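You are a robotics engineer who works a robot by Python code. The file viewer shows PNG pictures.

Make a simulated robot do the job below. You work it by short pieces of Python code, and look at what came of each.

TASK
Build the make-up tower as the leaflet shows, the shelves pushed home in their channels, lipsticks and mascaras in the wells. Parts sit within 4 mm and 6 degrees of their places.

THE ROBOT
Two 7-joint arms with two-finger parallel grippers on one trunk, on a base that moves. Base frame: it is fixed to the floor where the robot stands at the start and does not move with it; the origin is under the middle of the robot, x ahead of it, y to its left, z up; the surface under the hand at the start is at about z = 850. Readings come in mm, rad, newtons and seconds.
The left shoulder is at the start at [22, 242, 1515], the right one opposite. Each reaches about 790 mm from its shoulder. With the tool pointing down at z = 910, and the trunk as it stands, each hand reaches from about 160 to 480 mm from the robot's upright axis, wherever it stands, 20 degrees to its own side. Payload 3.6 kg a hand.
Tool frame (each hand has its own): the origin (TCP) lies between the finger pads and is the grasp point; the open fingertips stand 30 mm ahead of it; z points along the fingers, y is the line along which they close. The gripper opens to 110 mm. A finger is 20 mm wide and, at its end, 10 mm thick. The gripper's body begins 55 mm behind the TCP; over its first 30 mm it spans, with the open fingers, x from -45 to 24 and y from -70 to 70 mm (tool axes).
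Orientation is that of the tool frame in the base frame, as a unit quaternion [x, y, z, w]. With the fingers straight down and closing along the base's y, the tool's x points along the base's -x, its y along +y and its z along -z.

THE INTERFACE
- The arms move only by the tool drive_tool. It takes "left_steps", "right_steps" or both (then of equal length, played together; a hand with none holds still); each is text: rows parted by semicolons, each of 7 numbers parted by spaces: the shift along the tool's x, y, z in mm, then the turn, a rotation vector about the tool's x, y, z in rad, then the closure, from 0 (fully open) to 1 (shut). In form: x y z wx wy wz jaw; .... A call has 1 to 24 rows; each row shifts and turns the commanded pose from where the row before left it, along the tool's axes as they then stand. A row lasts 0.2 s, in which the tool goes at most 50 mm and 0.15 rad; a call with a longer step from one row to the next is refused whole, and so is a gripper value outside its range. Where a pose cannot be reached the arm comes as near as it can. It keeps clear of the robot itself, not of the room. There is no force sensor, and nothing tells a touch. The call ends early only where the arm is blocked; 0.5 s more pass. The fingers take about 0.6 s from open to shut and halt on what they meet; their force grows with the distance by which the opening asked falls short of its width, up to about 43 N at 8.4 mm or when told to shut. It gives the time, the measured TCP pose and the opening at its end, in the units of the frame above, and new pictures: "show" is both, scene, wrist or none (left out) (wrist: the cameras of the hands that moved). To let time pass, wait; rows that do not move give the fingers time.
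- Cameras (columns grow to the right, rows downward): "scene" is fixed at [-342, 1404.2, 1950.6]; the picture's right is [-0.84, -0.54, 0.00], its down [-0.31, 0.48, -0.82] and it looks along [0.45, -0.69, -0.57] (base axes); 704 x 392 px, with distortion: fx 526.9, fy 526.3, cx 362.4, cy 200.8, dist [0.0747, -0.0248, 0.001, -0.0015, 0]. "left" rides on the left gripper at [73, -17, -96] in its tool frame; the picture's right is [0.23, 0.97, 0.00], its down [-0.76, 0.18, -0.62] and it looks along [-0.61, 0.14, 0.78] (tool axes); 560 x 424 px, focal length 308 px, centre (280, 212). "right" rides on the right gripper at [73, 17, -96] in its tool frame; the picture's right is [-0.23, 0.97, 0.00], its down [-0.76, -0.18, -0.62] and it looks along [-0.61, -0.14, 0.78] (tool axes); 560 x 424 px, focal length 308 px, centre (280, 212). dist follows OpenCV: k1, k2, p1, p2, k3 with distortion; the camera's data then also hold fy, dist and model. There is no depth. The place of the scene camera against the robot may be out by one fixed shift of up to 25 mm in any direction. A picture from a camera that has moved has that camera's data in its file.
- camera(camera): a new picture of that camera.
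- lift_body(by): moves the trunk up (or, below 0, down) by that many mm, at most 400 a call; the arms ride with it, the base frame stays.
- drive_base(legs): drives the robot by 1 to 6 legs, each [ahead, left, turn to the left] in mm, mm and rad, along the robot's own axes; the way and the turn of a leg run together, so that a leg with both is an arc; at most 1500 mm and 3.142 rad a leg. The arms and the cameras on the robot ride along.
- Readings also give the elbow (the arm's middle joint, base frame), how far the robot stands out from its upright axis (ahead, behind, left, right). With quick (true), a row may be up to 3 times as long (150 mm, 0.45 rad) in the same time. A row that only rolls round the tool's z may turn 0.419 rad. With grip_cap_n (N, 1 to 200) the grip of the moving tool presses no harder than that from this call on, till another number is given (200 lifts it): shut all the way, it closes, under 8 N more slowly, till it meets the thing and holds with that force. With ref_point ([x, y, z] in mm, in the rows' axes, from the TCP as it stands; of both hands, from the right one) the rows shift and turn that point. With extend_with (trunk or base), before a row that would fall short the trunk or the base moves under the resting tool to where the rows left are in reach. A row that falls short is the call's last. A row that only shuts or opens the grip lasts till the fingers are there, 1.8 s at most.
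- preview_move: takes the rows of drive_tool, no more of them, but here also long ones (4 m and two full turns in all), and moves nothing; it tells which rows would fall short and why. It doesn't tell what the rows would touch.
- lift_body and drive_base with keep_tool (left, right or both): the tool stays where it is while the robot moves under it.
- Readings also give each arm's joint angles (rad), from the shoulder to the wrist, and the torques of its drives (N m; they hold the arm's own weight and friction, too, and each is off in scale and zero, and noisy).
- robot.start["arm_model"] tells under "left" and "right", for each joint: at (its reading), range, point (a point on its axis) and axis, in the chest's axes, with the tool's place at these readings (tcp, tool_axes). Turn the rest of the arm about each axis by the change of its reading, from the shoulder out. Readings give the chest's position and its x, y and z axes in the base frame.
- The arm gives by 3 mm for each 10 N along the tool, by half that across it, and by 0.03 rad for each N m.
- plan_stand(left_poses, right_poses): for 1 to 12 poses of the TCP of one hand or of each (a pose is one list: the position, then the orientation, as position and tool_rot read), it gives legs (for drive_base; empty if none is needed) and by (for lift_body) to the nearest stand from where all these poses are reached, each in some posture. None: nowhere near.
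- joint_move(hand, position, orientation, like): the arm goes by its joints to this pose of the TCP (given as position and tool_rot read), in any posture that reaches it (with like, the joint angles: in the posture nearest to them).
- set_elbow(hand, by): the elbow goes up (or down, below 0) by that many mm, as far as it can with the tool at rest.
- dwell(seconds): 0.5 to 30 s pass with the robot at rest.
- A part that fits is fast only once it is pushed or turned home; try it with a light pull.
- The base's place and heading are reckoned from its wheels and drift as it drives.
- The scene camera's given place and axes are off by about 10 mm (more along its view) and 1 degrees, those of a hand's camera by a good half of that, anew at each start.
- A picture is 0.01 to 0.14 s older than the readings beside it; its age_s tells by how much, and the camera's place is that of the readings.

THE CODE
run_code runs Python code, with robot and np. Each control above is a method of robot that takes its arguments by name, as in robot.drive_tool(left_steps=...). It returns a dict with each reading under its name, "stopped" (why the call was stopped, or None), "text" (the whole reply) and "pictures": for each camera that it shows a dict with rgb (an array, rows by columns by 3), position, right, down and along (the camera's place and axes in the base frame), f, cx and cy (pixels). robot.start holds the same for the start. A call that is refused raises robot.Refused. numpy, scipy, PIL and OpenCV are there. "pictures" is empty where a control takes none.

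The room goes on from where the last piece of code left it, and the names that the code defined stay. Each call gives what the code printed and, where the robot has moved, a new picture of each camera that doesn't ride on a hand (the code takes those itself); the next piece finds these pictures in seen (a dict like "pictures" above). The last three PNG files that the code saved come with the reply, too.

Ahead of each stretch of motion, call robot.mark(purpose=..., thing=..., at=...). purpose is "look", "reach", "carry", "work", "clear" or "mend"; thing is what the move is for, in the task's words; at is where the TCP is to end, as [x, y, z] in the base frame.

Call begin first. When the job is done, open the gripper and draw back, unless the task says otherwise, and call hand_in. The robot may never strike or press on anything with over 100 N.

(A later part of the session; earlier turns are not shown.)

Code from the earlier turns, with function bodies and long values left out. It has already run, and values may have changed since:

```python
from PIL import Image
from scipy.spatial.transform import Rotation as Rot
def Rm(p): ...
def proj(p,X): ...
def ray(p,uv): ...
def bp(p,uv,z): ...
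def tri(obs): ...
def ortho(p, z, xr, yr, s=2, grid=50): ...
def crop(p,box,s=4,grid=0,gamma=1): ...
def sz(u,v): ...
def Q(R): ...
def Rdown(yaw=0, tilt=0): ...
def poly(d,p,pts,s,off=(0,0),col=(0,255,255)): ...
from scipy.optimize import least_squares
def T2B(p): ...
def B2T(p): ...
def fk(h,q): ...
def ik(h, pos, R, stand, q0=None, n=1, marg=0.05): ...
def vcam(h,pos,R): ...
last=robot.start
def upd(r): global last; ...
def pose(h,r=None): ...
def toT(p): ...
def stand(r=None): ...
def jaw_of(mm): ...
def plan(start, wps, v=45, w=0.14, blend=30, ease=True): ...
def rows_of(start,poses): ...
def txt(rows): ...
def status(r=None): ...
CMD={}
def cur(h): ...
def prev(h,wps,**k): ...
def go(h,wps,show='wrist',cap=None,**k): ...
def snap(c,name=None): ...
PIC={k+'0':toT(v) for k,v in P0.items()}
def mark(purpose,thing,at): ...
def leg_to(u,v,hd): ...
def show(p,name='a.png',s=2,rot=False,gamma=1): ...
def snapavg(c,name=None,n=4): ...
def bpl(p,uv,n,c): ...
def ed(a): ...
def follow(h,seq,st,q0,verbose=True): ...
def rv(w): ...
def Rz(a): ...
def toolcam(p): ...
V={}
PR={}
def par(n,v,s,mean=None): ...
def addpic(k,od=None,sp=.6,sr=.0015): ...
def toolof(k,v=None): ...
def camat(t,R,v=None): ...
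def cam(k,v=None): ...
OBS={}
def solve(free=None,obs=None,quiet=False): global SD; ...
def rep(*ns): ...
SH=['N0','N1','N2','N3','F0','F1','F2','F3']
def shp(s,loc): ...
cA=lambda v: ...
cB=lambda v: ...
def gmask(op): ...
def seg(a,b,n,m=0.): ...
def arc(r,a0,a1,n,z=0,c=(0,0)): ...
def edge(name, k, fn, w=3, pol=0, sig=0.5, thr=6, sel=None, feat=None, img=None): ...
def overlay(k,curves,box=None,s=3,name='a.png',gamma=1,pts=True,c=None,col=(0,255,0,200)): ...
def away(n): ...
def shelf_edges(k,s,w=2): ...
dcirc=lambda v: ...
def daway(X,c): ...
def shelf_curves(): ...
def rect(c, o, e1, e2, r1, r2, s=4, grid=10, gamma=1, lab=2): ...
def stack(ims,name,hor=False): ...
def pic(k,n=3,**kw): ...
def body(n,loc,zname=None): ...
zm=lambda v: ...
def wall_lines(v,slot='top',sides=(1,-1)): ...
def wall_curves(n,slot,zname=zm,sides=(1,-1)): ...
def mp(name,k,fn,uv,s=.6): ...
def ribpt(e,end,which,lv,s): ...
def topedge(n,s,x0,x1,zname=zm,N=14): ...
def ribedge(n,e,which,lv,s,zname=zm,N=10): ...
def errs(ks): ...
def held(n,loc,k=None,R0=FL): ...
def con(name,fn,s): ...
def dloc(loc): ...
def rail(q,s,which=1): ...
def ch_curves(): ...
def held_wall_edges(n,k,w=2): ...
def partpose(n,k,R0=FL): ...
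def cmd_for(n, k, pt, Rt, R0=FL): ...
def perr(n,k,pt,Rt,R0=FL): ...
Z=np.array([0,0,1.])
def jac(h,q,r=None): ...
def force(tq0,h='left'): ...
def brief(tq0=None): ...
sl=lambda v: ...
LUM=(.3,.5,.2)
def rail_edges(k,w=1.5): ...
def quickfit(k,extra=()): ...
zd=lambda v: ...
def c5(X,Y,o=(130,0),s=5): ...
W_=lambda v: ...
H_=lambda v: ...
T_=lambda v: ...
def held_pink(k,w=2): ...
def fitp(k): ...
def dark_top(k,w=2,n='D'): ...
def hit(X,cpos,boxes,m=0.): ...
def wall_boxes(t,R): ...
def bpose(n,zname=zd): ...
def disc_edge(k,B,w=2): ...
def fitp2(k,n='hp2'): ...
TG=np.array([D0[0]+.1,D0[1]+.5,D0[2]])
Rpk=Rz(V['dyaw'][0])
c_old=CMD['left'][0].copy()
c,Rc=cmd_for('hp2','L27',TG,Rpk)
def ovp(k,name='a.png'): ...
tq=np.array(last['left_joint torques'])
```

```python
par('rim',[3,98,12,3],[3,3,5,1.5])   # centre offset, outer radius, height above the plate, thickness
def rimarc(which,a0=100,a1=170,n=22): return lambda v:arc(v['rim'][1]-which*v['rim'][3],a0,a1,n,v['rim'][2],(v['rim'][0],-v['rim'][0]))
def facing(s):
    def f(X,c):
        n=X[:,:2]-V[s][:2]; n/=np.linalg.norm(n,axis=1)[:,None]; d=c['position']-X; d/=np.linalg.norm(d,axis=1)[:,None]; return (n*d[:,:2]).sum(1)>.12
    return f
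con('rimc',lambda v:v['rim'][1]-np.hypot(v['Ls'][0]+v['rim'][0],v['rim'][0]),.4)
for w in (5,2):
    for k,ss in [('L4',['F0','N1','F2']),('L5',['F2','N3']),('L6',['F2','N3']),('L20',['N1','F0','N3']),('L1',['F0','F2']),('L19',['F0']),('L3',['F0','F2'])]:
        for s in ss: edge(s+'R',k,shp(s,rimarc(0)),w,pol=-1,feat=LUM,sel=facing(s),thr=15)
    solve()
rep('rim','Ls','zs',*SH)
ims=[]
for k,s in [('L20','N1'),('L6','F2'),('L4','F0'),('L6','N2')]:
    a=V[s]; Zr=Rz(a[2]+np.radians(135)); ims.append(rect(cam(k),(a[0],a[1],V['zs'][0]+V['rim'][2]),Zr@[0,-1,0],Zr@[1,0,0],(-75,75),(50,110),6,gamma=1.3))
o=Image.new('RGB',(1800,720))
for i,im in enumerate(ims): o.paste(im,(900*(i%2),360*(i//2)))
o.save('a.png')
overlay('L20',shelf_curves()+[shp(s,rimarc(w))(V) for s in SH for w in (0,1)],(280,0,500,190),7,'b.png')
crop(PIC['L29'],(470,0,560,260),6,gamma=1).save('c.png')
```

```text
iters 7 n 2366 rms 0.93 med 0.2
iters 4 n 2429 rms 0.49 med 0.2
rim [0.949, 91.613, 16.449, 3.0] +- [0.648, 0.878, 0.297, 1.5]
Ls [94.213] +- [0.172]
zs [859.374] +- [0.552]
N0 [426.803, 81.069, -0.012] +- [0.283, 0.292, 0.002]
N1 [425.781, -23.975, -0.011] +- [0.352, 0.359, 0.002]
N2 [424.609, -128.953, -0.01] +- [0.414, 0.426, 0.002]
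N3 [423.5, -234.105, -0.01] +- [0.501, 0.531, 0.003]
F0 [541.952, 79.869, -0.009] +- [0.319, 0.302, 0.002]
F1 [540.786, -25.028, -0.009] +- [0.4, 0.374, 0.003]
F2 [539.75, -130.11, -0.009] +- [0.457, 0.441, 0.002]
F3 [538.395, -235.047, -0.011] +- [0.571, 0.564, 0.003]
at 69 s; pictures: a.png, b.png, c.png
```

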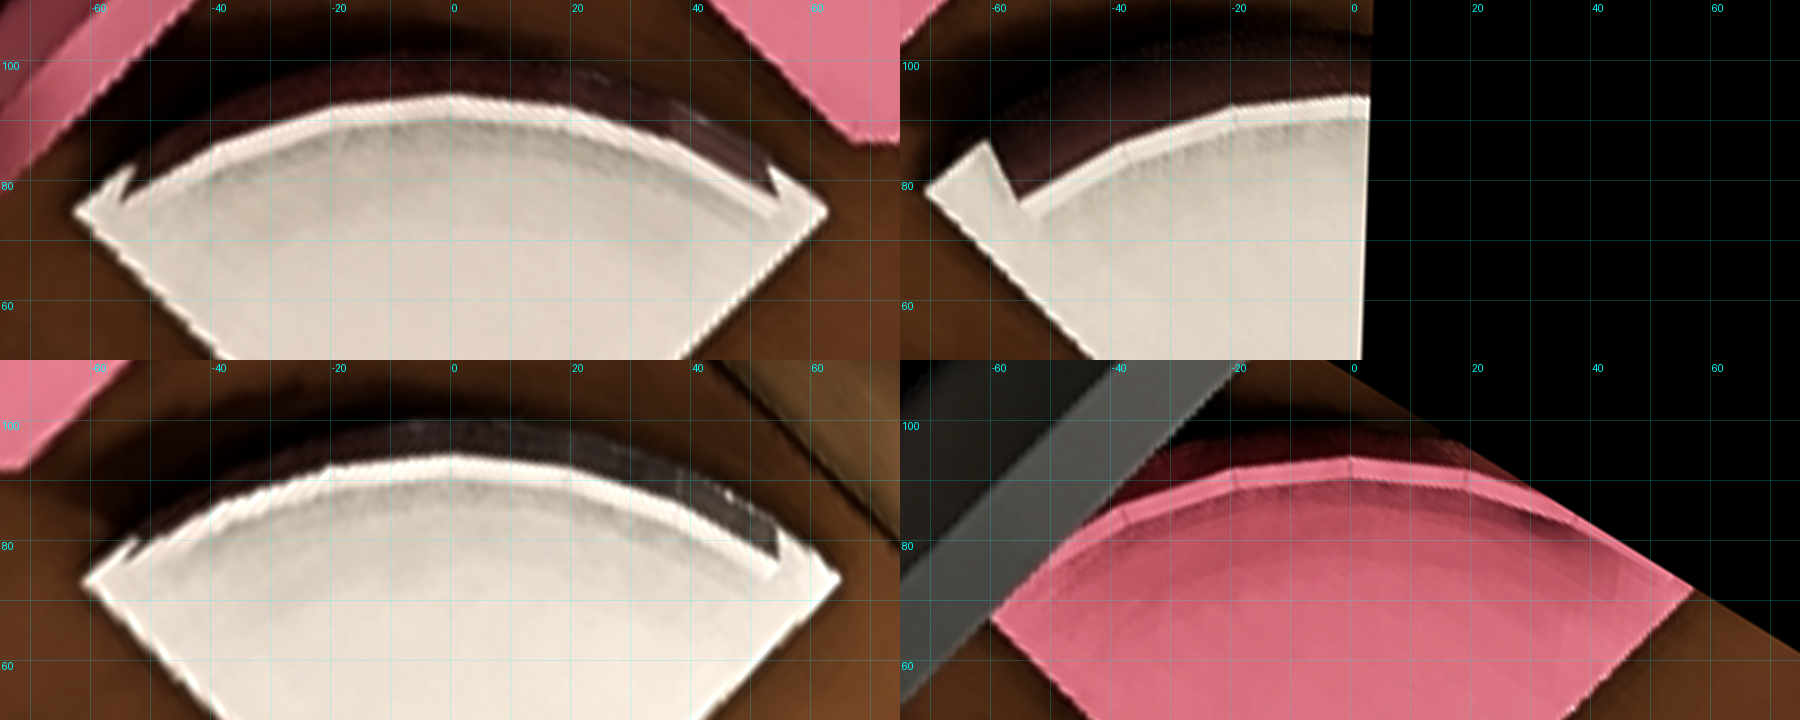

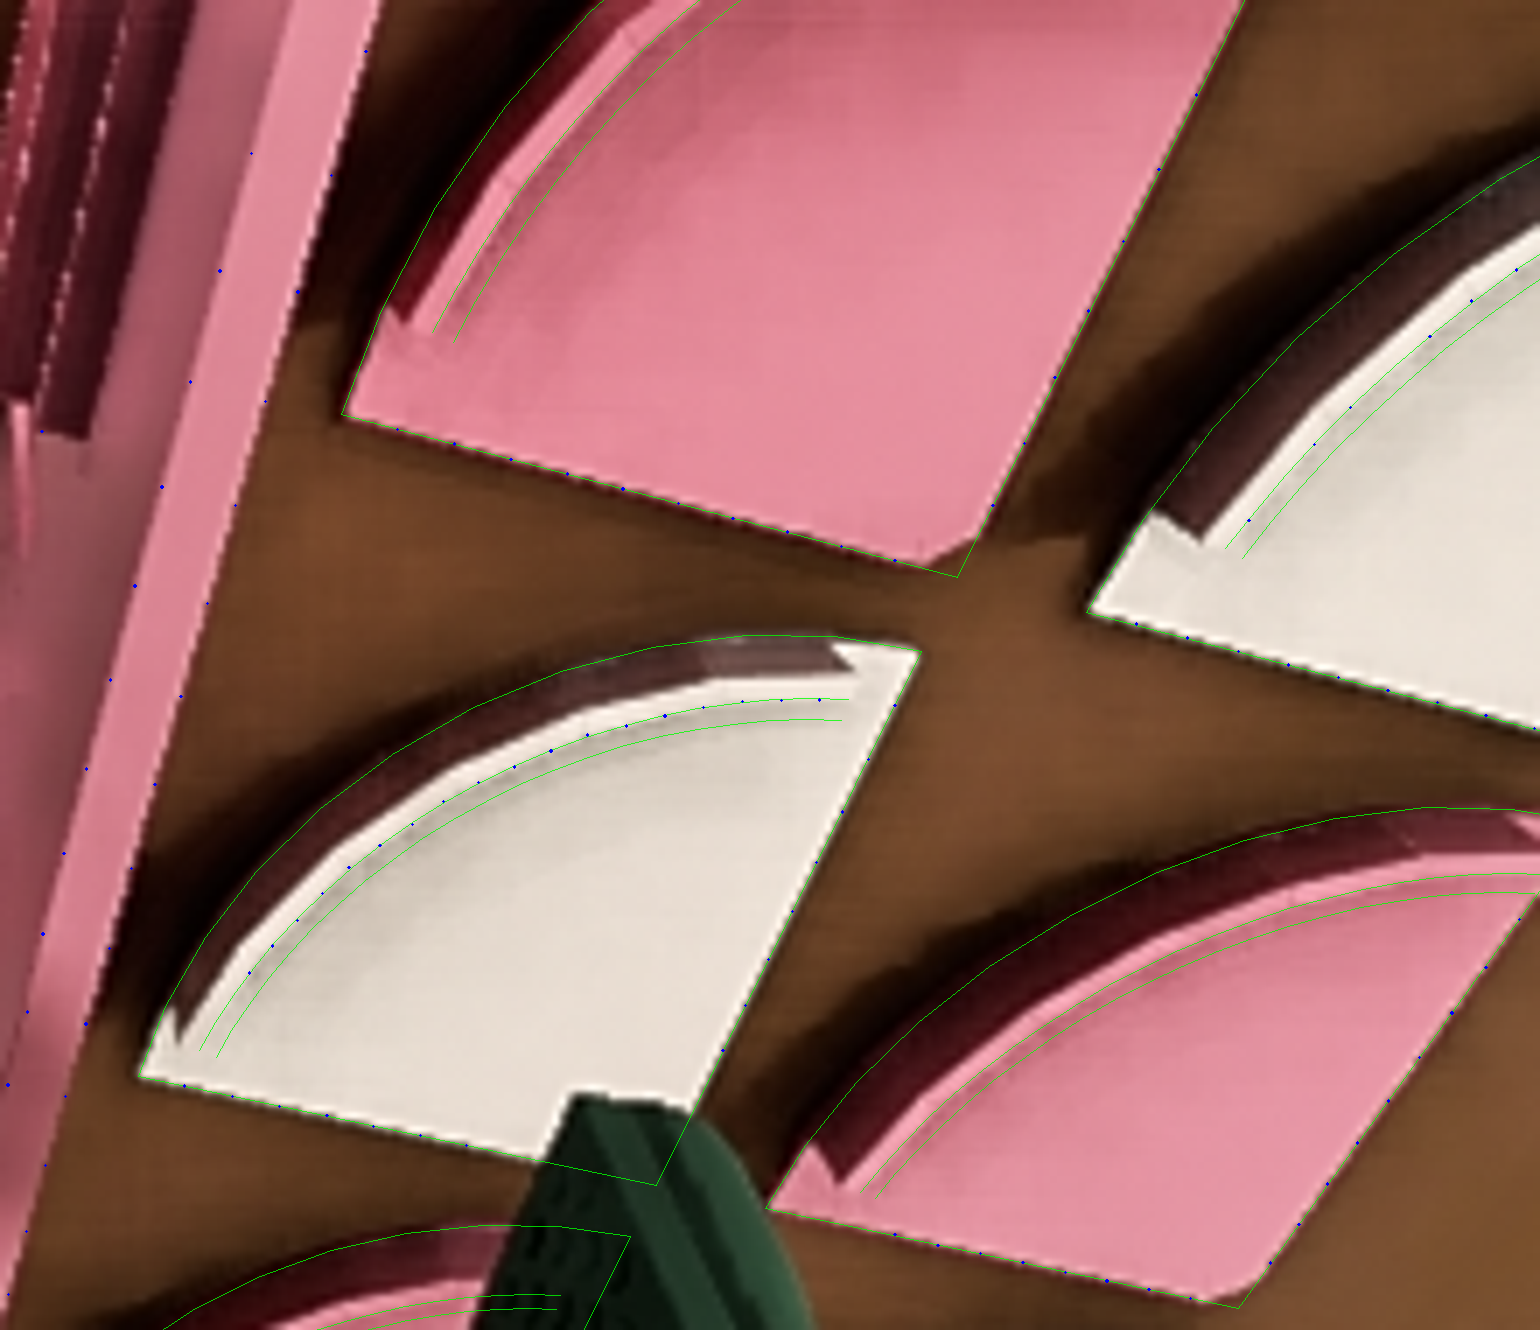

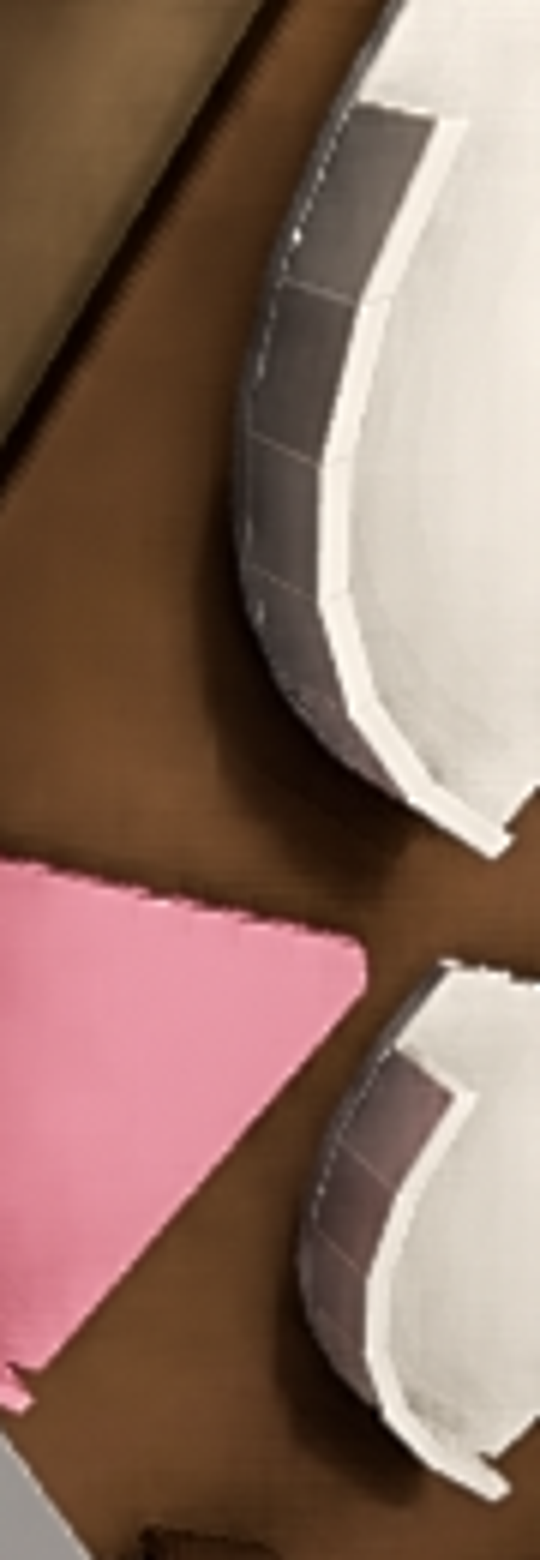

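```python
for n in list(OBS):
    if n.split('@')[0] in [s+'R' for s in SH]: OBS.pop(n)
par('rim',[3.2,98.4,16,3,11.4],[.5,2,2,.5,.3])
def rimpoly(v,which=0,z=None,per=3,lo=-3,hi=3):
    c,R,h,t,da=v['rim']; P=arc(R-which*t,135+lo*da,135+hi*da,hi-lo+1,h if z is None else z,(c,-c))
    if per==0: return P
    return np.concatenate([seg(P[i],P[i+1],per,.2) for i in range(len(P)-1)])
for w in (2.5,1.5):
    for k,ss in [('L4',['F0','N1','F2']),('L5',['F2','N3']),('L6',['F2','N3']),('L20',['N1','F0','N3']),('L1',['F0','F2']),('L19',['F0']),('L3',['F0','F2']),('L28',['F0']),('L24',[])]:
        for s in ss: edge(s+'R',k,shp(s,rimpoly),w,pol=1,feat=LUM,sel=facing(s),thr=15)
    solve()
rep('rim','Ls','zs','ext')
def scan(pos,R,st,n=40):
    o=[(q,pts) for e,q,pts in ik('left',pos,R,st,last['left_joint angles'],n,marg=.03) if e<1]
    o.sort(key=lambda a:a[0][6])
    for q,pts in o[::max(1,len(o)//10)]: print('  ',q.round(2),pts[3].round())
cx,cy=V['disc'][:2]
for ch in (1515,1440):
    print(ch); scan(np.r_[[cx,cy]+97*ed(45-5.7),963],Rdown(-230.7),stand()[:3]+(ch,))
```

```text
iters 5 n 2453 rms 0.46 med 0.2
iters 5 n 2451 rms 0.45 med 0.2
rim [1.8, 96.483, 15.78, 3.0, 11.649] +- [0.368, 0.503, 0.258, 0.5, 0.267]
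Ls [94.28] +- [0.167]
zs [859.44] +- [0.551]
ext [-8.6865, -2.1885, 8.6788, -0.0081, -0.0071, 0.0003] +- [0.278, 0.188, 0.434, 0.001, 0.001, 0.001]
1515
   [ 0.87  0.6   2.54  1.13  1.67  1.07 -2.5 ] [ 425.  195. 1337.]
   [ 0.86  0.58  2.5   1.13  1.69  1.1  -2.49] [ 422.  192. 1333.]
   [ 0.07  0.28  1.38  1.13  2.61  1.71 -1.97] [ 268.  254. 1225.]
   [ 0.8   1.28 -2.41  1.13 -0.    0.28 -1.56] [ 424.  349. 1426.]
   [ 0.74  1.3  -2.31  1.13 -0.15  0.28 -1.45] [ 421.  355. 1426.]
   [ 0.58  1.33 -2.07  1.13 -0.44  0.29 -1.24] [ 413.  366. 1425.]
   [-0.63  1.03 -0.03  1.13 -1.97  0.87 -0.83] [ 313.  429. 1368.]
   [-0.62  1.09 -0.15  1.13 -1.85  0.79 -0.79] [ 326.  427. 1379.]
   [ 0.87  0.6   2.54  1.13 -0.9  -1.07  1.22] [ 425.  195. 1337.]
   [ 0.8   0.51  2.4   1.13 -0.72 -1.2   1.32] [ 409.  184. 1316.]
   [ 0.73  0.46  2.3   1.13 -0.59 -1.28  1.4 ] [ 396.  180. 1302.]
   [ 0.29  0.27  1.67  1.13  0.18 -1.66  1.97] [ 303.  212. 1234.]
   [ 0.3   1.35 -1.69  1.13  2.53 -0.34  2.29] [ 402.  379. 1422.]
   [ 2.85  1.83  2.27  1.13  2.08 -0.48  2.6 ] [ 375.  404. 1412.]
1440
   [ 1.24  0.7   2.48  1.44  1.52  1.01 -2.67] [ 465.  189. 1344.]
   [ 0.35  0.24  1.65  1.44  2.11  2.01 -2.41] [ 309.  190. 1161.]
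   [ 2.94  1.53  2.02  1.44 -1.05  0.34 -0.76] [ 402.  400. 1424.]
   [ 1.1   1.62 -2.36  1.44 -1.21  0.4  -0.68] [ 392.  411. 1419.]
   [ 1.3   1.63 -2.54  1.44 -1.26  0.42 -0.67] [ 389.  414. 1418.]
   [ 1.05  0.54  2.32  1.44 -0.79 -1.29  1.19] [ 443.  159. 1296.]
   [ 0.16  0.24  1.47  1.44  0.57 -2.08  2.3 ] [ 275.  227. 1148.]
   [ 2.37  1.51  2.54  1.44  2.38 -0.31  2.45] [ 409.  393. 1426.]
   [ 2.94  1.53  2.02  1.44  2.27 -0.34  2.55] [ 402.  400. 1424.]
   [ 1.    1.62 -2.27  1.44  2.14 -0.39  2.65] [ 394.  409. 1420.]
   [ 2.37  2.38 -2.54  1.44  1.44 -1.43  2.92] [ 244.  445. 1269.]
at 69 s; pictures: none, as the robot has not moved
```

```python
def swing(pos,R,st,q1s=(-1.12,-.9,-.6,-.3,0,.3),q0=None):
    Rc_=Rot.from_euler('z',st[2],degrees=True).as_matrix(); c_=np.array([st[0],st[1],st[3]]); p=Rc_.T@(np.array(pos)-c_); Rt=Rc_.T@R
    q=np.array(q0 if q0 is not None else [-.8,.6,.6,1.5,1.2,-1.5,-2.])
    for q1 in q1s:
        def f(x):
            a,b,_=fk('left',np.r_[q1,x]); return np.r_[a-p,200*Rot.from_matrix(b@Rt.T).as_rotvec()]
        s=least_squares(f,q[1:]); q=np.r_[q1,s.x]; print('  ',round(np.linalg.norm(s.fun),1),q.round(2),(fk('left',q)[2]@Rc_.T+c_)[3].round())
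for ch in (1515,1440):
    print(ch); swing(np.r_[[cx,cy]+97*ed(45),963],Rdown(-225),stand()[:3]+(ch,))
for s in ['N0','N2','F1','F3','N3','F2']:
    g=np.r_[V[s][:2]+92*ed(135),891]
    print(s,g.round(),[round(ik('left',g,Rdown(-140),stand()[:3]+(ch,),[0,.2,0,1.5,1,-1.8,-.5],marg=.03)[0][0],1) for ch in (1515,1480,1450,1420)])
```

```text
1515
   46.0 [-1.12  1.3   0.    1.41  1.68 -0.42 -3.32] [ 343.  445. 1452.]
   25.5 [-0.9   1.13  0.    1.31  1.63 -0.63 -3.36] [ 316.  449. 1410.]
   0.0 [-0.6   1.19 -0.36  1.14  1.84 -0.64 -3.49] [ 344.  424. 1397.]
   0.0 [-0.3   1.32 -0.91  1.14  2.14 -0.45 -3.64] [ 376.  405. 1415.]
   0.0 [ 0.    1.35 -1.32  1.14  2.36 -0.37 -3.79] [ 390.  392. 1421.]
   0.0 [ 0.3   1.36 -1.72  1.14  2.62 -0.31 -3.98] [ 402.  380. 1424.]
1440
   0.0 [-1.12  1.11  0.39  1.44  1.66 -0.92 -3.27] [ 303.  464. 1360.]
   0.0 [-0.9   0.86  0.54  1.44  1.51 -1.26 -3.26] [ 255.  460. 1301.]
   0.0 [-0.6   0.57  0.79  1.44  1.32 -1.68 -3.33] [ 217.  412. 1221.]
   0.0 [-0.3   0.37  1.07  1.44  1.09 -1.97 -3.49] [ 219.  338. 1167.]
   0.0 [ 0.    0.26  1.35  1.44  0.77 -2.09 -3.74] [ 250.  262. 1146.]
   0.0 [ 0.3   0.24  1.63  1.44  0.36 -2.03 -4.09] [ 300.  200. 1156.]
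N0 [362. 146. 891.] [np.float64(0.0), np.float64(0.0), np.float64(0.0), np.float64(0.0)]
N2 [360. -64. 891.] [np.float64(0.0), np.float64(0.0), np.float64(0.0), np.float64(0.0)]
F1 [476.  40. 891.] [np.float64(0.0), np.float64(0.0), np.float64(0.0), np.float64(0.0)]
F3 [ 473. -170.  891.] [np.float64(34.3), np.float64(14.8), np.float64(0.0), np.float64(0.0)]
N3 [ 358. -169.  891.] [np.float64(0.0), np.float64(0.0), np.float64(0.0), np.float64(0.0)]
F2 [475. -65. 891.] [np.float64(0.0), np.float64(0.0), np.float64(0.0), np.float64(0.0)]
at 69 s; pictures: none, as the robot has not moved
```

```python
mark('clear','pink wall',(450,340,1110))
r=go('left',[(c+0*Z,Rc,1,5)],show=None,blend=0)
r=go('left',[(None,None,jaw_of(24))],show=None)
r=go('left',[(c+55*Z,Rc,None,30),((455,345,1125),Rdown(-160),None)],show=None,blend=15); brief()
k='L31'; p=pic(k)
pn,Rn=partpose('hp2','L29'); par('Pk',[pn[0],pn[1],0,V['dyaw'][0],0,0],[1,.5,.2,.005,.01,.002])
def tower_boxes(): return wall_boxes(*bpose('D'))+wall_boxes(*bpose('Pk'))
def tower_curves(k):
    c_=cam(k)['position']; out=[]
    for n,sl_ in (('D','top'),('Pk','bot')):
        t,R=bpose(n); out+=wall_curves(n,sl_,zd,sides=(1 if (c_-t)@R[:,1]>0 else -1,))
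    return out
for w in (3,1.5): disc_edge(k,tower_boxes(),w); solve(['n_'+k],[o for o in OBS if o.endswith('@'+k)],quiet=True)
overlay(k,tower_curves(k)+[dcirc(V)]+shelf_curves(),(0,0,560,320),3,'a.png',gamma=.8)
```

```text
at [ 453.5  345.1 1124.3] lag [-1.5  0.1 -0.7] open 23.5 F None None
at 72 s; pictures: scene, a.png
```

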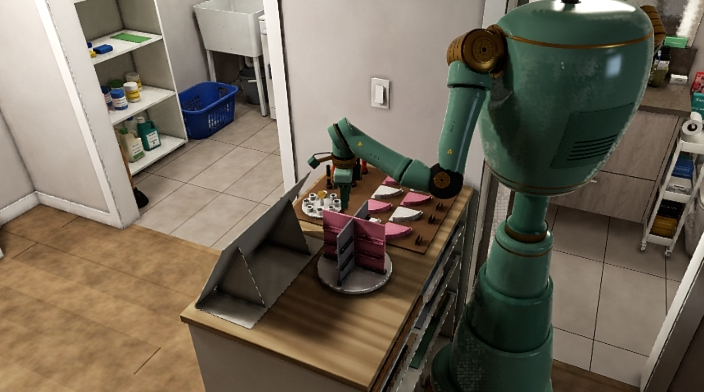

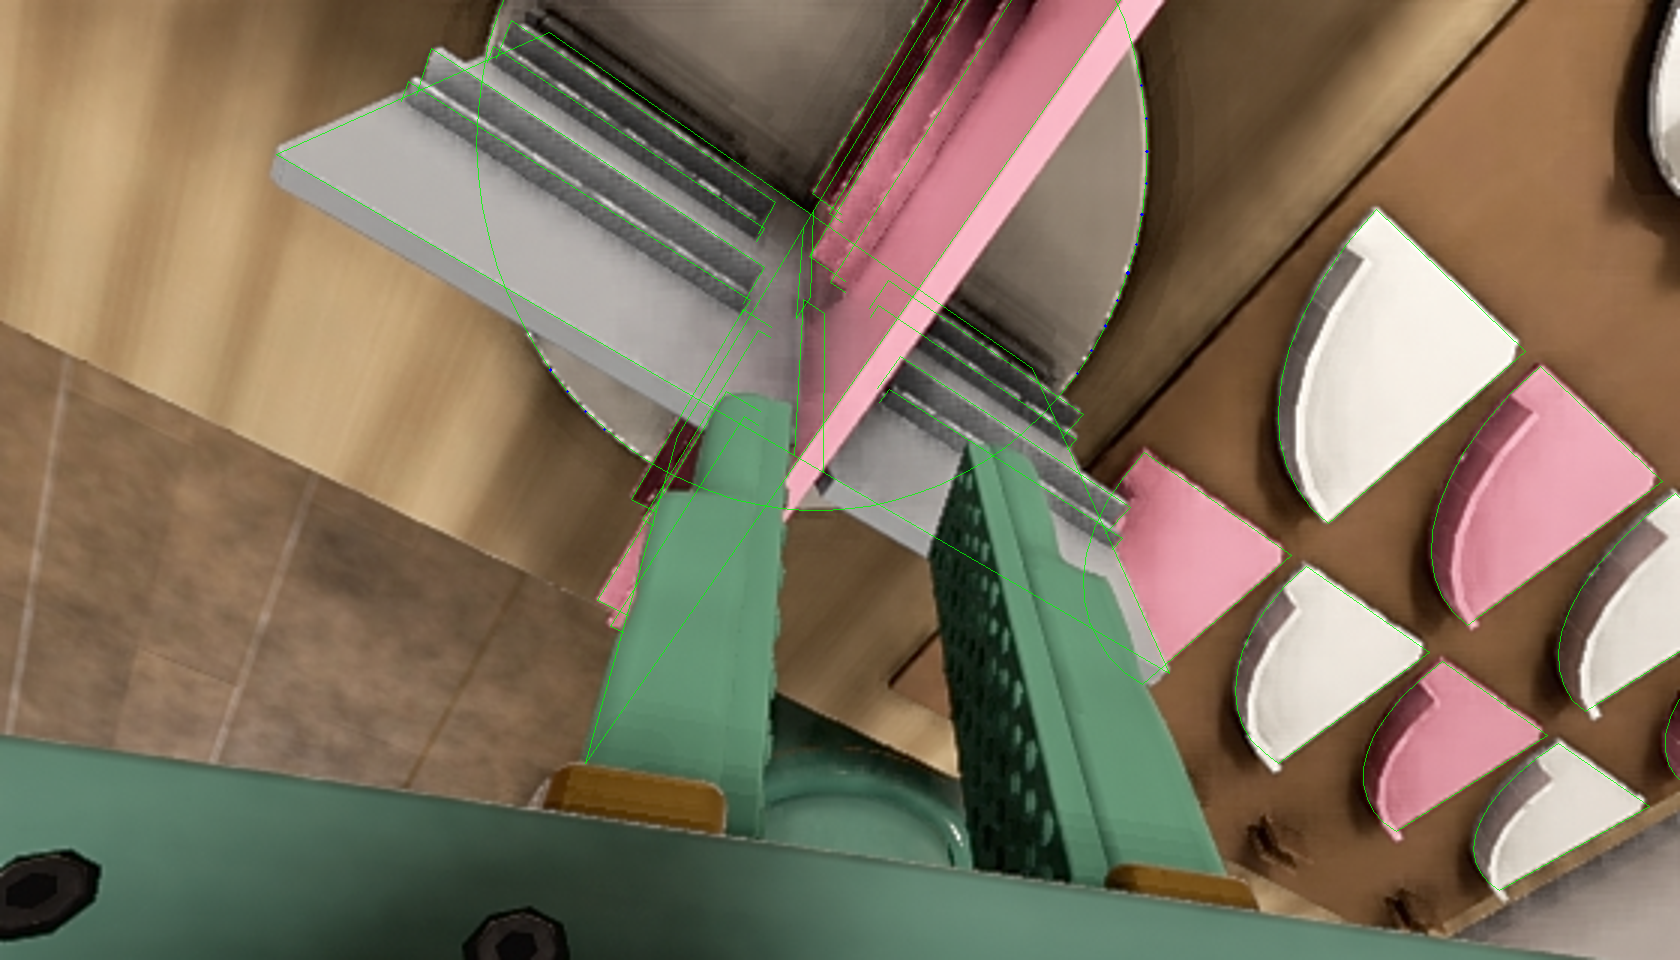

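```python
PIC['S4']=snapavg('scene',None,8); PIC['S4']['tool']=toolof('L31'); PIC['S3']['tool']=toolof('L24'); PIC['S2']['tool']=toolof('L11')
sp=PIC['S3']
def s7(X,Y): return (290+X/7-.5,130+Y/7-.5)
def s8(X,Y): return (300+X/8-.5,150+Y/8-.5)
pts=[(shp('F0',cA)(V)[0],s7(388,692)),(shp('F0',cB)(V)[0],s7(640,636)),(shp('F1',cA)(V)[0],s7(482,574)),(shp('F2',cA)(V)[0],s7(566,474)),(shp('N0',cA)(V)[0],s7(606,753)),(shp('N1',cA)(V)[0],s7(692,632)),(shp('F3',cA)(V)[0],s7(645,376)),(shp('F2',cB)(V)[0],s7(795,427))]
pts+=[(held('hp',lambda v:[W_(v),T_(v),H_(v)],'L24')(V)[0],s8(171,384)),(held('hp',lambda v:[-W_(v),T_(v),H_(v)],'L24')(V)[0],s8(678,514)),(held('hp',lambda v:[-W_(v),T_(v),0],'L24')(V)[0],s8(671,903)),(body('D',lambda v:[W_(v),0,H_(v)],zd)(V)[0]+[4,0,0],s8(287,696))]
def scam(x):
    M=Rm(sp)@rv(x[3:]).T; return dict(sp,position=sp['position']+x[:3],right=M[0],down=M[1],along=M[2])
f=least_squares(lambda x:np.r_[(proj(scam(x),[p for p,u in pts])-[u for p,u in pts]).ravel()/.5,x[:3]/25,x[3:]/.02],np.zeros(6)); print(f.x.round(3),(f.fun[:-6]*.5).round(1)); SC=scam(f.x)
def boxl(lo,hi,t,R):
    import itertools
    Cn=np.array(list(itertools.product(*zip(lo,hi))),float)@R.T+t
    return [Cn[[i,j]] for i in range(8) for j in range(i) if bin(i^j).count('1')==1]
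ims=[]
for k in ['S3','S4','S2']:
    t,R=PIC[k]['tool']; u=proj(SC,t+[0,0,70])[0].round().astype(int); box=(u[0]-34,u[1]-30,u[0]+30,u[1]+34)
    cur_=boxl((-24,-49,-85),(24,49,-55),t,R)+boxl((-45,-25,-95),(-24,25,-55),t,R)+boxl((60,-31,-115),(92,-3,-83),t,R)
    ims.append([overlay(k,[],box,9,None,gamma=.6,c=SC,pts=False),overlay(k,cur_,box,9,None,gamma=.6,c=SC,pts=False,col=(255,255,0,200))])
o=Image.new('RGB',(576*3,576*2))
for i in range(3):
    for j in range(2): o.paste(ims[i][j],(576*i,576*j))
o.save('a.png')
```

```text
[ 2.1519e+01  1.5067e+01 -8.7370e+00 -3.0000e-03 -1.1000e-02 -1.0000e-03] [ 0.2 -0.1  0.6 -0.3 -0.1  0.6 -0.1 -0.1  0.  -0.3 -0.2  0.  -0.2  0.1
  0.2 -0.4 -0.1 -0.1 -0.6 -0.3 -0.8  1.1  1.1 -0.4]
at 72 s; pictures: a.png
```

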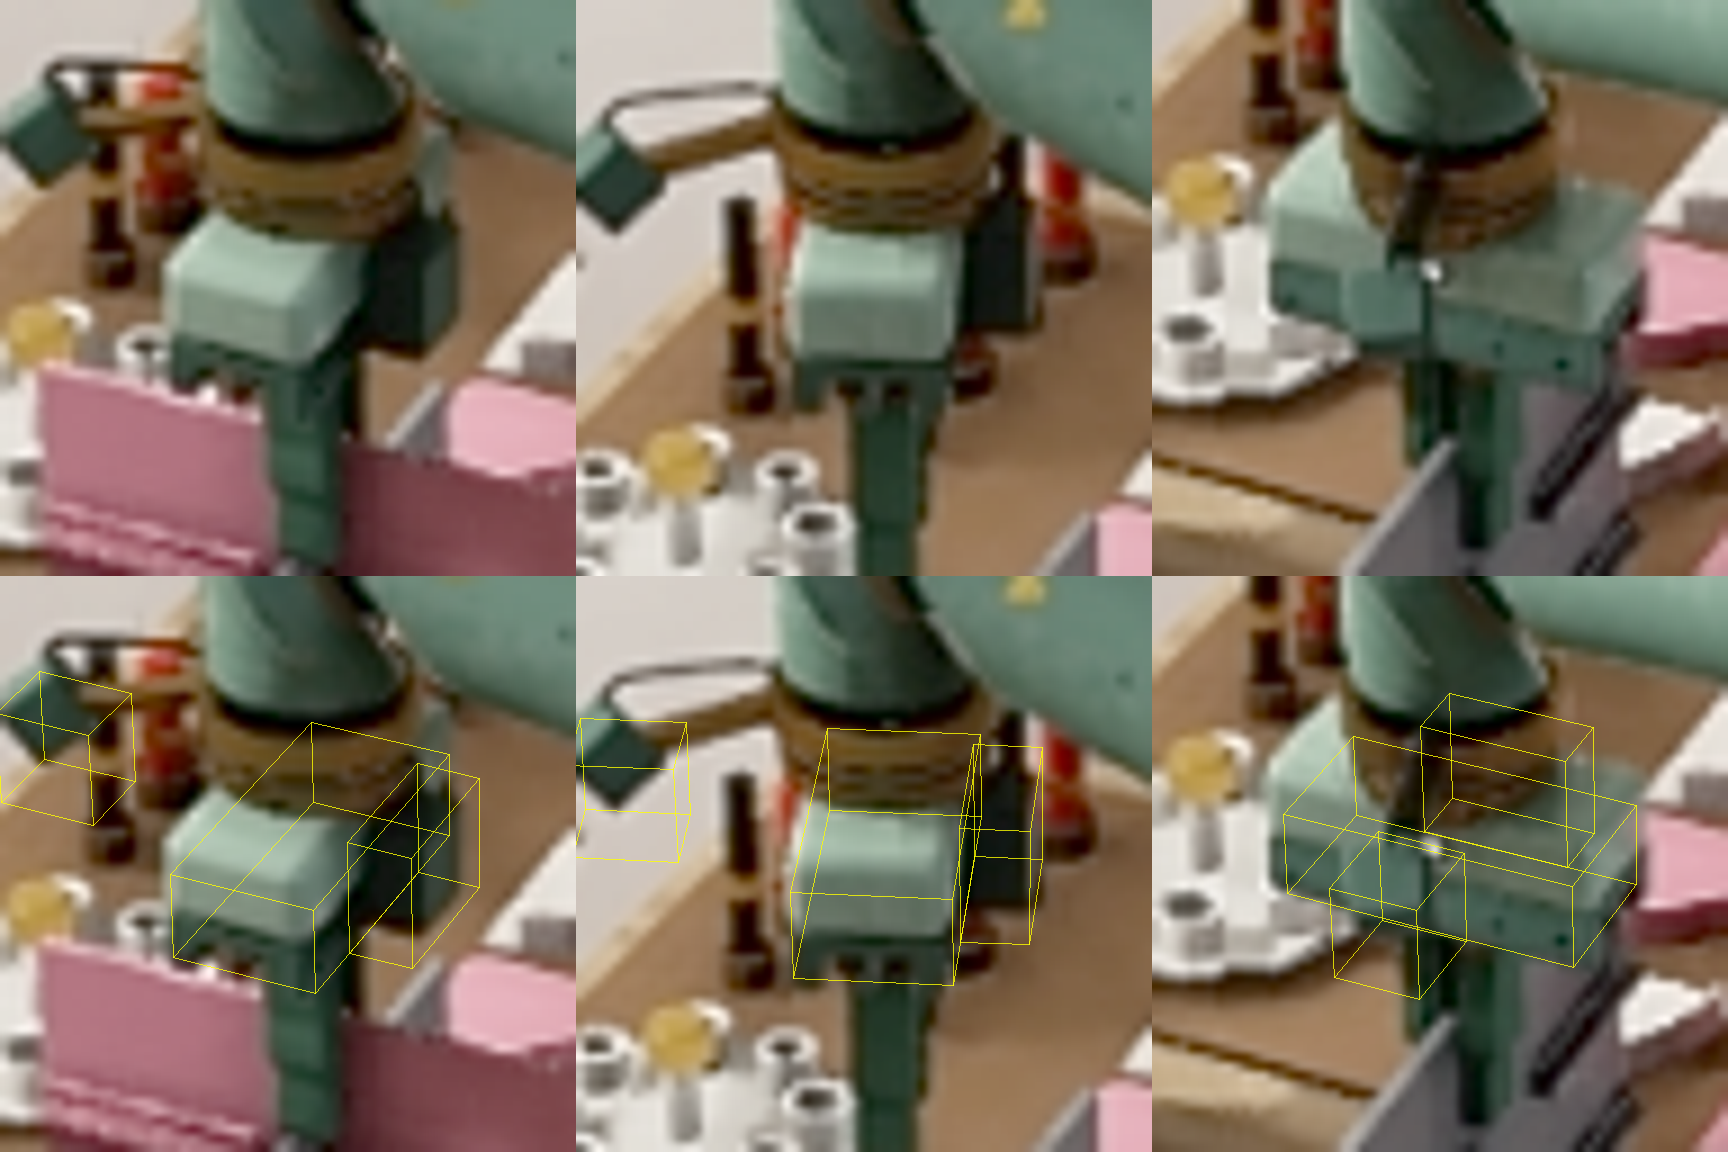

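```python
for s in ['F0','F1','F2','N1','N2']: shelf_edges('L31',s,2)
def wall_edges(k,B,w=2,names=('D','Pk')):
    c_=cam(k)['position']
    for n in names:
        t,R=bpose(n); sd=1 if (c_-t)@R[:,1]>0 else -1; sel=lambda X,c:~hit(X,c['position'],B,1.2)
        for e in (1,-1):
            edge(n+'T%d'%e,k,topedge(n,-sd,e*12,e*92,zd,10),w,sel=sel,sig=.5)
            edge(n+'V%d'%e,k,body(n,lambda v,e=e:seg([e*W_(v),sd*T_(v),H_(v)-6],[e*W_(v),sd*T_(v),H_(v)-42],6),zd),w,sel=lambda X,c,e=e,t=t,R=R:sel(X,c)&(((c['position']-t)@R[:,0])*e<W_(V)),sig=.6)
wall_edges('L31',tower_boxes()); solve(); rep('D','Pk','disc','wd')
EOFF=np.array([-1.2,.4,-.4])
def grasp_pose(s,flip=False,h=32.5):
    c_,R_,hh,t_,da=V['rim']; r=R_-t_/2-.45
    g=shp(s,lambda v:[c_+r*np.cos(np.radians(135)),-c_+r*np.sin(np.radians(135)),h])(V)[0]
    return g,np.degrees(V[s][2])-135+(180 if flip else 0)
g,yw=grasp_pose('N0'); print(g,yw)
mark('reach','pink shelf',g)
wp=[(np.r_[g[:2]+[-8,-8],1110],Rdown(yw),jaw_of(22)),(g-EOFF+[-8,-8,90],None,None),(g-EOFF+[0,0,40],None,None,25)]
prev('left',wp+[(g,None,None)],blend=50)
r=go('left',wp,show=None,blend=50); status()
k='L32'; p=pic(k)
for s in SH: shelf_edges(k,s,3)
solve(['n_'+k],[o for o in OBS if o.endswith('@'+k)]); errs([k])
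overlay(k,shelf_curves()+[shp(s,lambda v:rimpoly(v,0,None,0))(V) for s in SH],(0,0,560,320),3,'a.png')
PIC['S5']=snapavg('scene',None,4); crop(PIC['S5'],(300,130,440,300),7,gamma=.6).save('b.png')
```

```text
iters 5 n 2550 rms 0.45 med 0.2
D [430.303, 341.867, 0.019, 1.565, 0.001, 0.002] +- [0.288, 0.35, 0.195, 0.001, 0.002, 0.002]
Pk [430.938, 341.755, 0.002, -0.008, 0.002, -0.0] +- [1.0, 0.483, 0.2, 0.003, 0.003, 0.002]
disc [430.105, 341.348, 868.269, 114.783] +- [0.183, 0.187, 0.522, 0.159]
wd [198.122, 181.499, 4.93] +- [0.585, 0.549, 0.037]
[362.5782028  146.89793183 891.88155008] -135.66364131254025
12 rows: every row is in reach
left [363.3 145.9 929.9] z [ 0.009 -0.001 -1.   ] y [ 0.701 -0.713  0.007] open 22.5 q [-0.4   0.09  0.26  1.69  0.65 -1.56 -1.33] elbow [ 129.  288. 1220.]
right [  24.1 -234.1 1179.7] z [ 0.  0. -1.] y [0.73  0.683 0.   ] open 110.0 q [ 0.71  0.77 -1.3   2.41  1.66 -2.18  2.25] elbow [-215. -395. 1336.]
stand [ -23.2   43.7  -46.9 1516. ] stopped None t 74.7
iters 4 n 44 rms 1.14 med 0.15
L32 [364. 146. 932.] [ 0.19 -0.77 -2.23] [-0.6 -7.5  3.1]
at 75 s; pictures: scene, a.png, b.png
```

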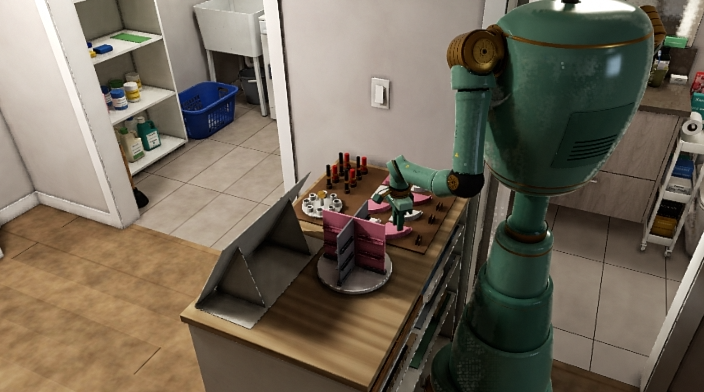

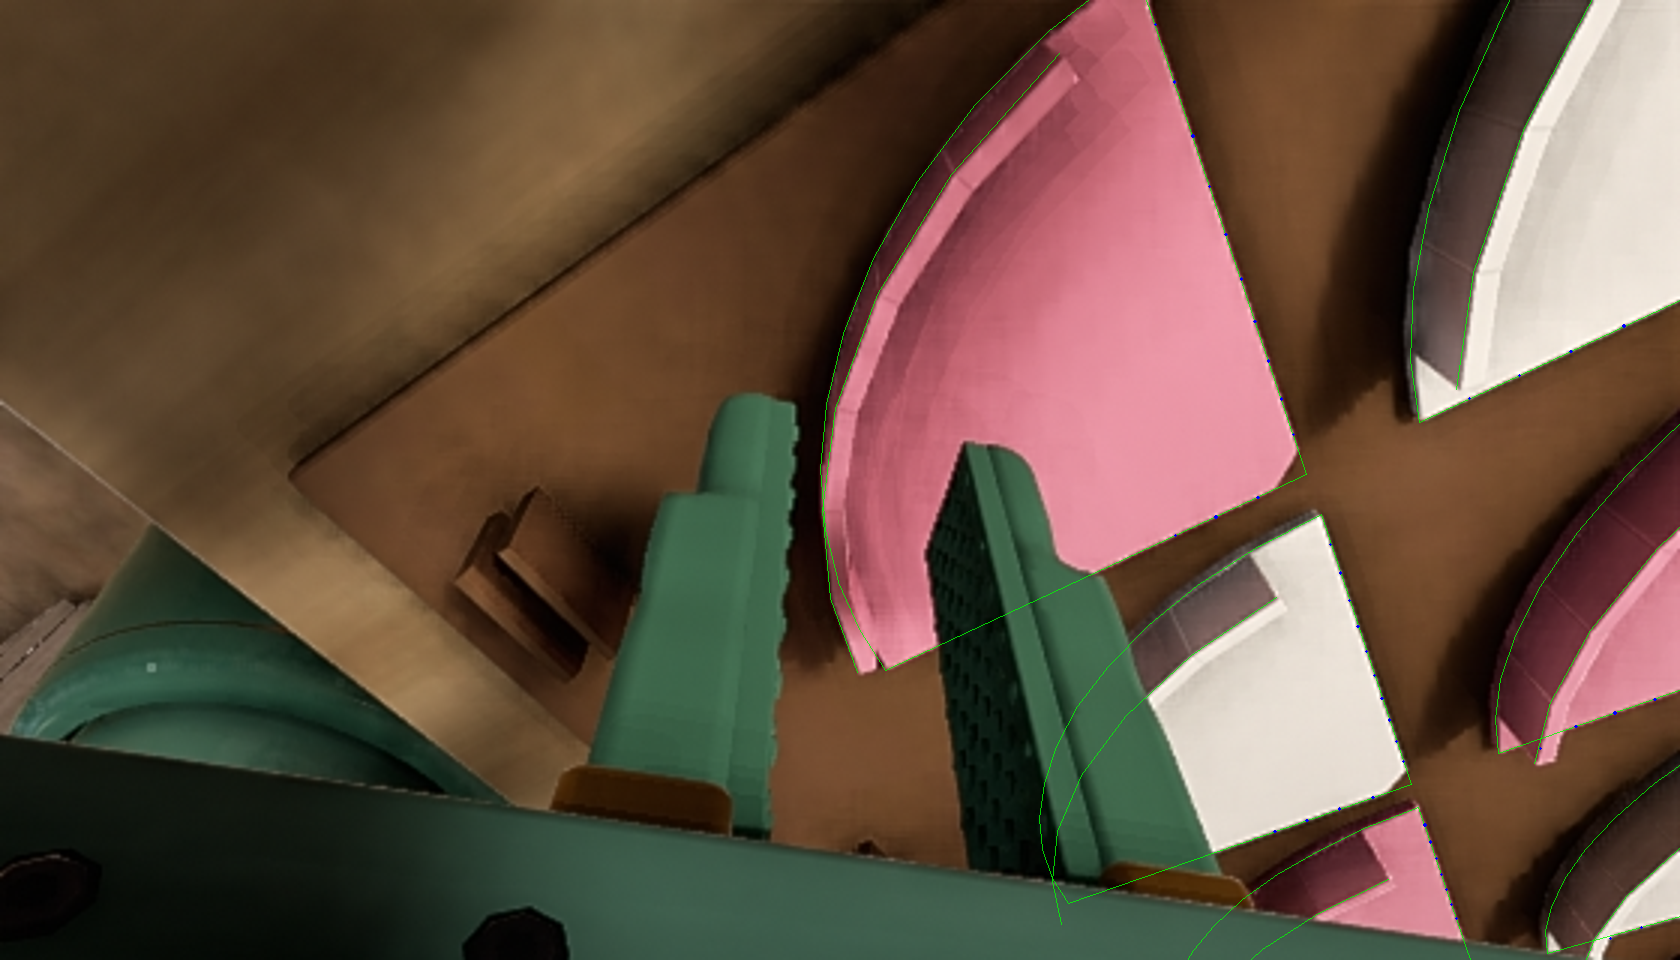

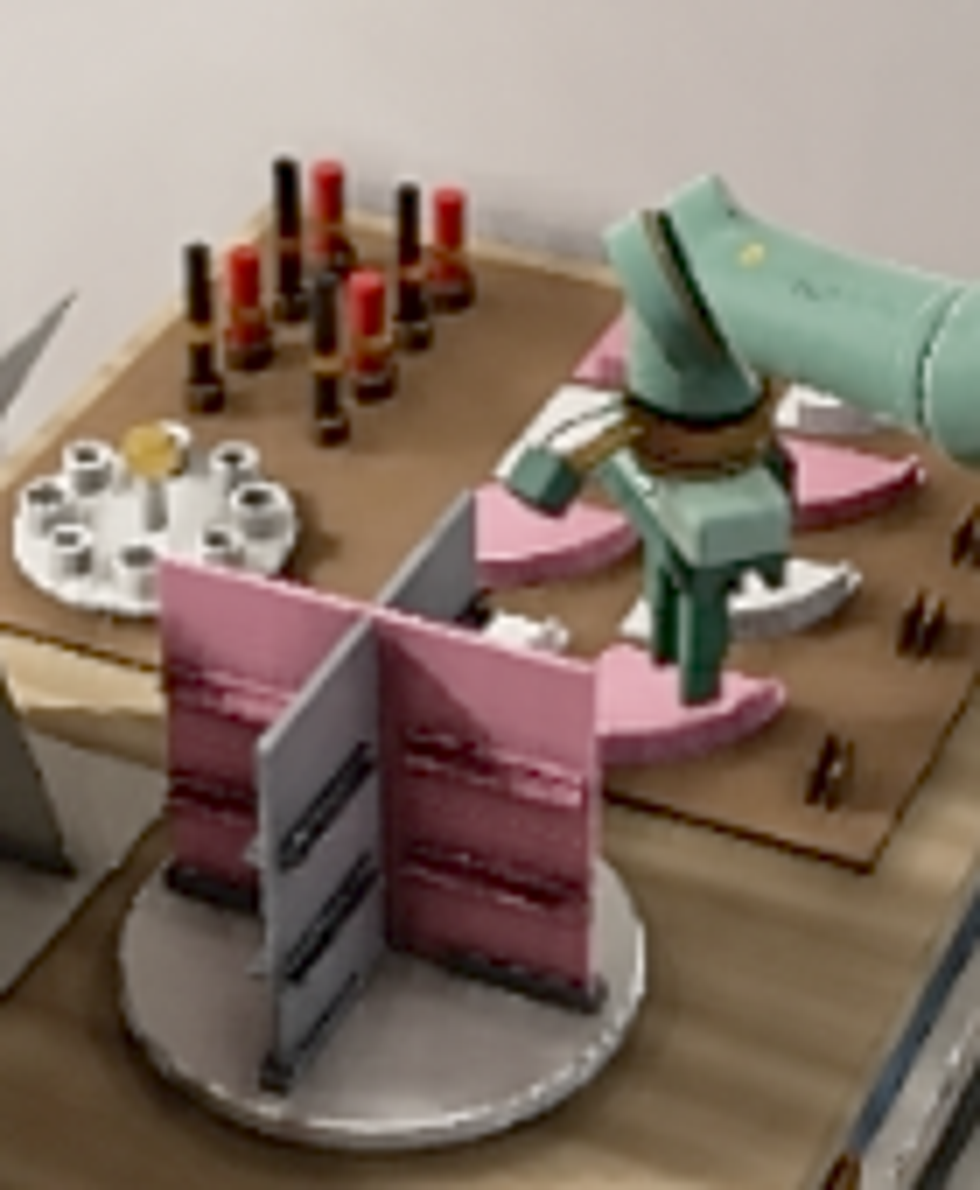

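```python
def anchor(k):
    CMD['left']=toolof(k); PIC[k]['cmd']=CMD['left']
for s in SH: edge(s+'R',k,shp(s,rimpoly),1.5,pol=1,feat=LUM,sel=facing(s),thr=15)
solve(); anchor('L32'); g,yw=grasp_pose('N0')
r=go('left',[(g,Rdown(yw),None,18)],show=None)
r=go('left',[(None,None,1.)],show=None); brief()
k='L33'; p=pic(k,4)
def R0_of(flip): return Rdown(-135+(180 if flip else 0)).T
HS={}
def hold_shelf(s,k,flip=False):
    t,R=toolof(k); a=V[s]; n='h'+s; R0=R0_of(flip); HS[s]=R0
    ph=R.T@(np.r_[a[:2],V['zs'][0]]-t); w=Rot.from_matrix(R.T@Rz(a[2])@R0.T).as_rotvec()
    par(n,np.r_[ph,w],[2,1.5,.8,.012,.006,.03]); return n
def shelf_lines(v): 
    c_=v['rim'][0]
    return [np.r_[[[0,5,0]],arc(v['Ls'][0],90,180,12),[[-5,0,0],[0,5,0]]],rimpoly(v,0,None,0),rimpoly(v,1,None,0)]
def held_shelf_edges(s,k,w=2,B=()):
    n='h'+s; R0=HS[s]; sel=lambda X,c:~hit(X,c['position'],B,1.5)
    t,R=partpose(n,k,R0); cp=cam(k)['position']
    for nm,ln,nr in (('A',lambda v:seg([0,8,0],[0,90,0],22),(1,0,0)),('B',lambda v:seg([-8,0,0],[-90,0,0],22),(0,-1,0))):
        if (t-cp)@(R@nr)>-3: edge(n+nm,k,held(n,ln,k,R0),w,sel=sel,sig=.4)
    edge(n+'R',k,held(n,lambda v:rimpoly(v,0,None,4),k,R0),w,pol=1,feat=LUM,thr=6,sig=.6,sel=lambda X,c:sel(X,c)&((lambda d,nn:(d[:,:2]*nn[:,:2]).sum(1)/np.linalg.norm(d,axis=1)/np.linalg.norm(nn[:,:2],axis=1))(c['position']-X,X-t)>.1))
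n=hold_shelf('N0',k)
for w in (4,2):
    held_shelf_edges('N0',k,w)
    for s in ['N1','F0','F1']: shelf_edges(k,s,w)
    solve(['n_'+k,n],[o for o in OBS if o.endswith('@'+k)])
rep(n,'n_'+k); print(PR[n][0].round(3)); errs([k]); pn,Rn=partpose(n,k,HS['N0']); print(pn-np.r_[V['N0'][:2],V['zs'][0]],Rot.from_matrix(Rn).as_rotvec().round(4))
overlay(k,shelf_curves()[1:]+[held(n,lambda v,l=l:l,k,HS['N0'])(V) for l in shelf_lines(V)],(200,0,560,320),4,'a.png')
```

```text
iters 4 n 2630 rms 0.47 med 0.21
at [362.  147.7 891.8] lag [-0.5  0.8  0. ] open 3.2 F None None
iters 3 n 51 rms 0.24 med 0.13
iters 3 n 51 rms 0.24 med 0.18
hN0 [-0.271, 91.984, 32.714, 0.003, -0.0, -0.003] +- [0.236, 0.349, 0.329, 0.006, 0.005, 0.002]
n_L33 [0.2615, -0.003, 0.0733, 0.0001, -0.0001, -0.0005] +- [0.234, 0.6, 0.58, 0.001, 0.001, 0.001]
[ 4.2200e-01  9.2475e+01  3.2673e+01  5.0000e-03 -2.0000e-03 -5.0000e-03]
L33 [362. 147. 892.] [-0.16  0.36 -0.18] [-1.4 -5.1 -5.4]
[-0.60649691 -0.15785506  0.02518087] [ 0.0007 -0.0028 -0.0143]
at 76 s; pictures: scene, a.png
```

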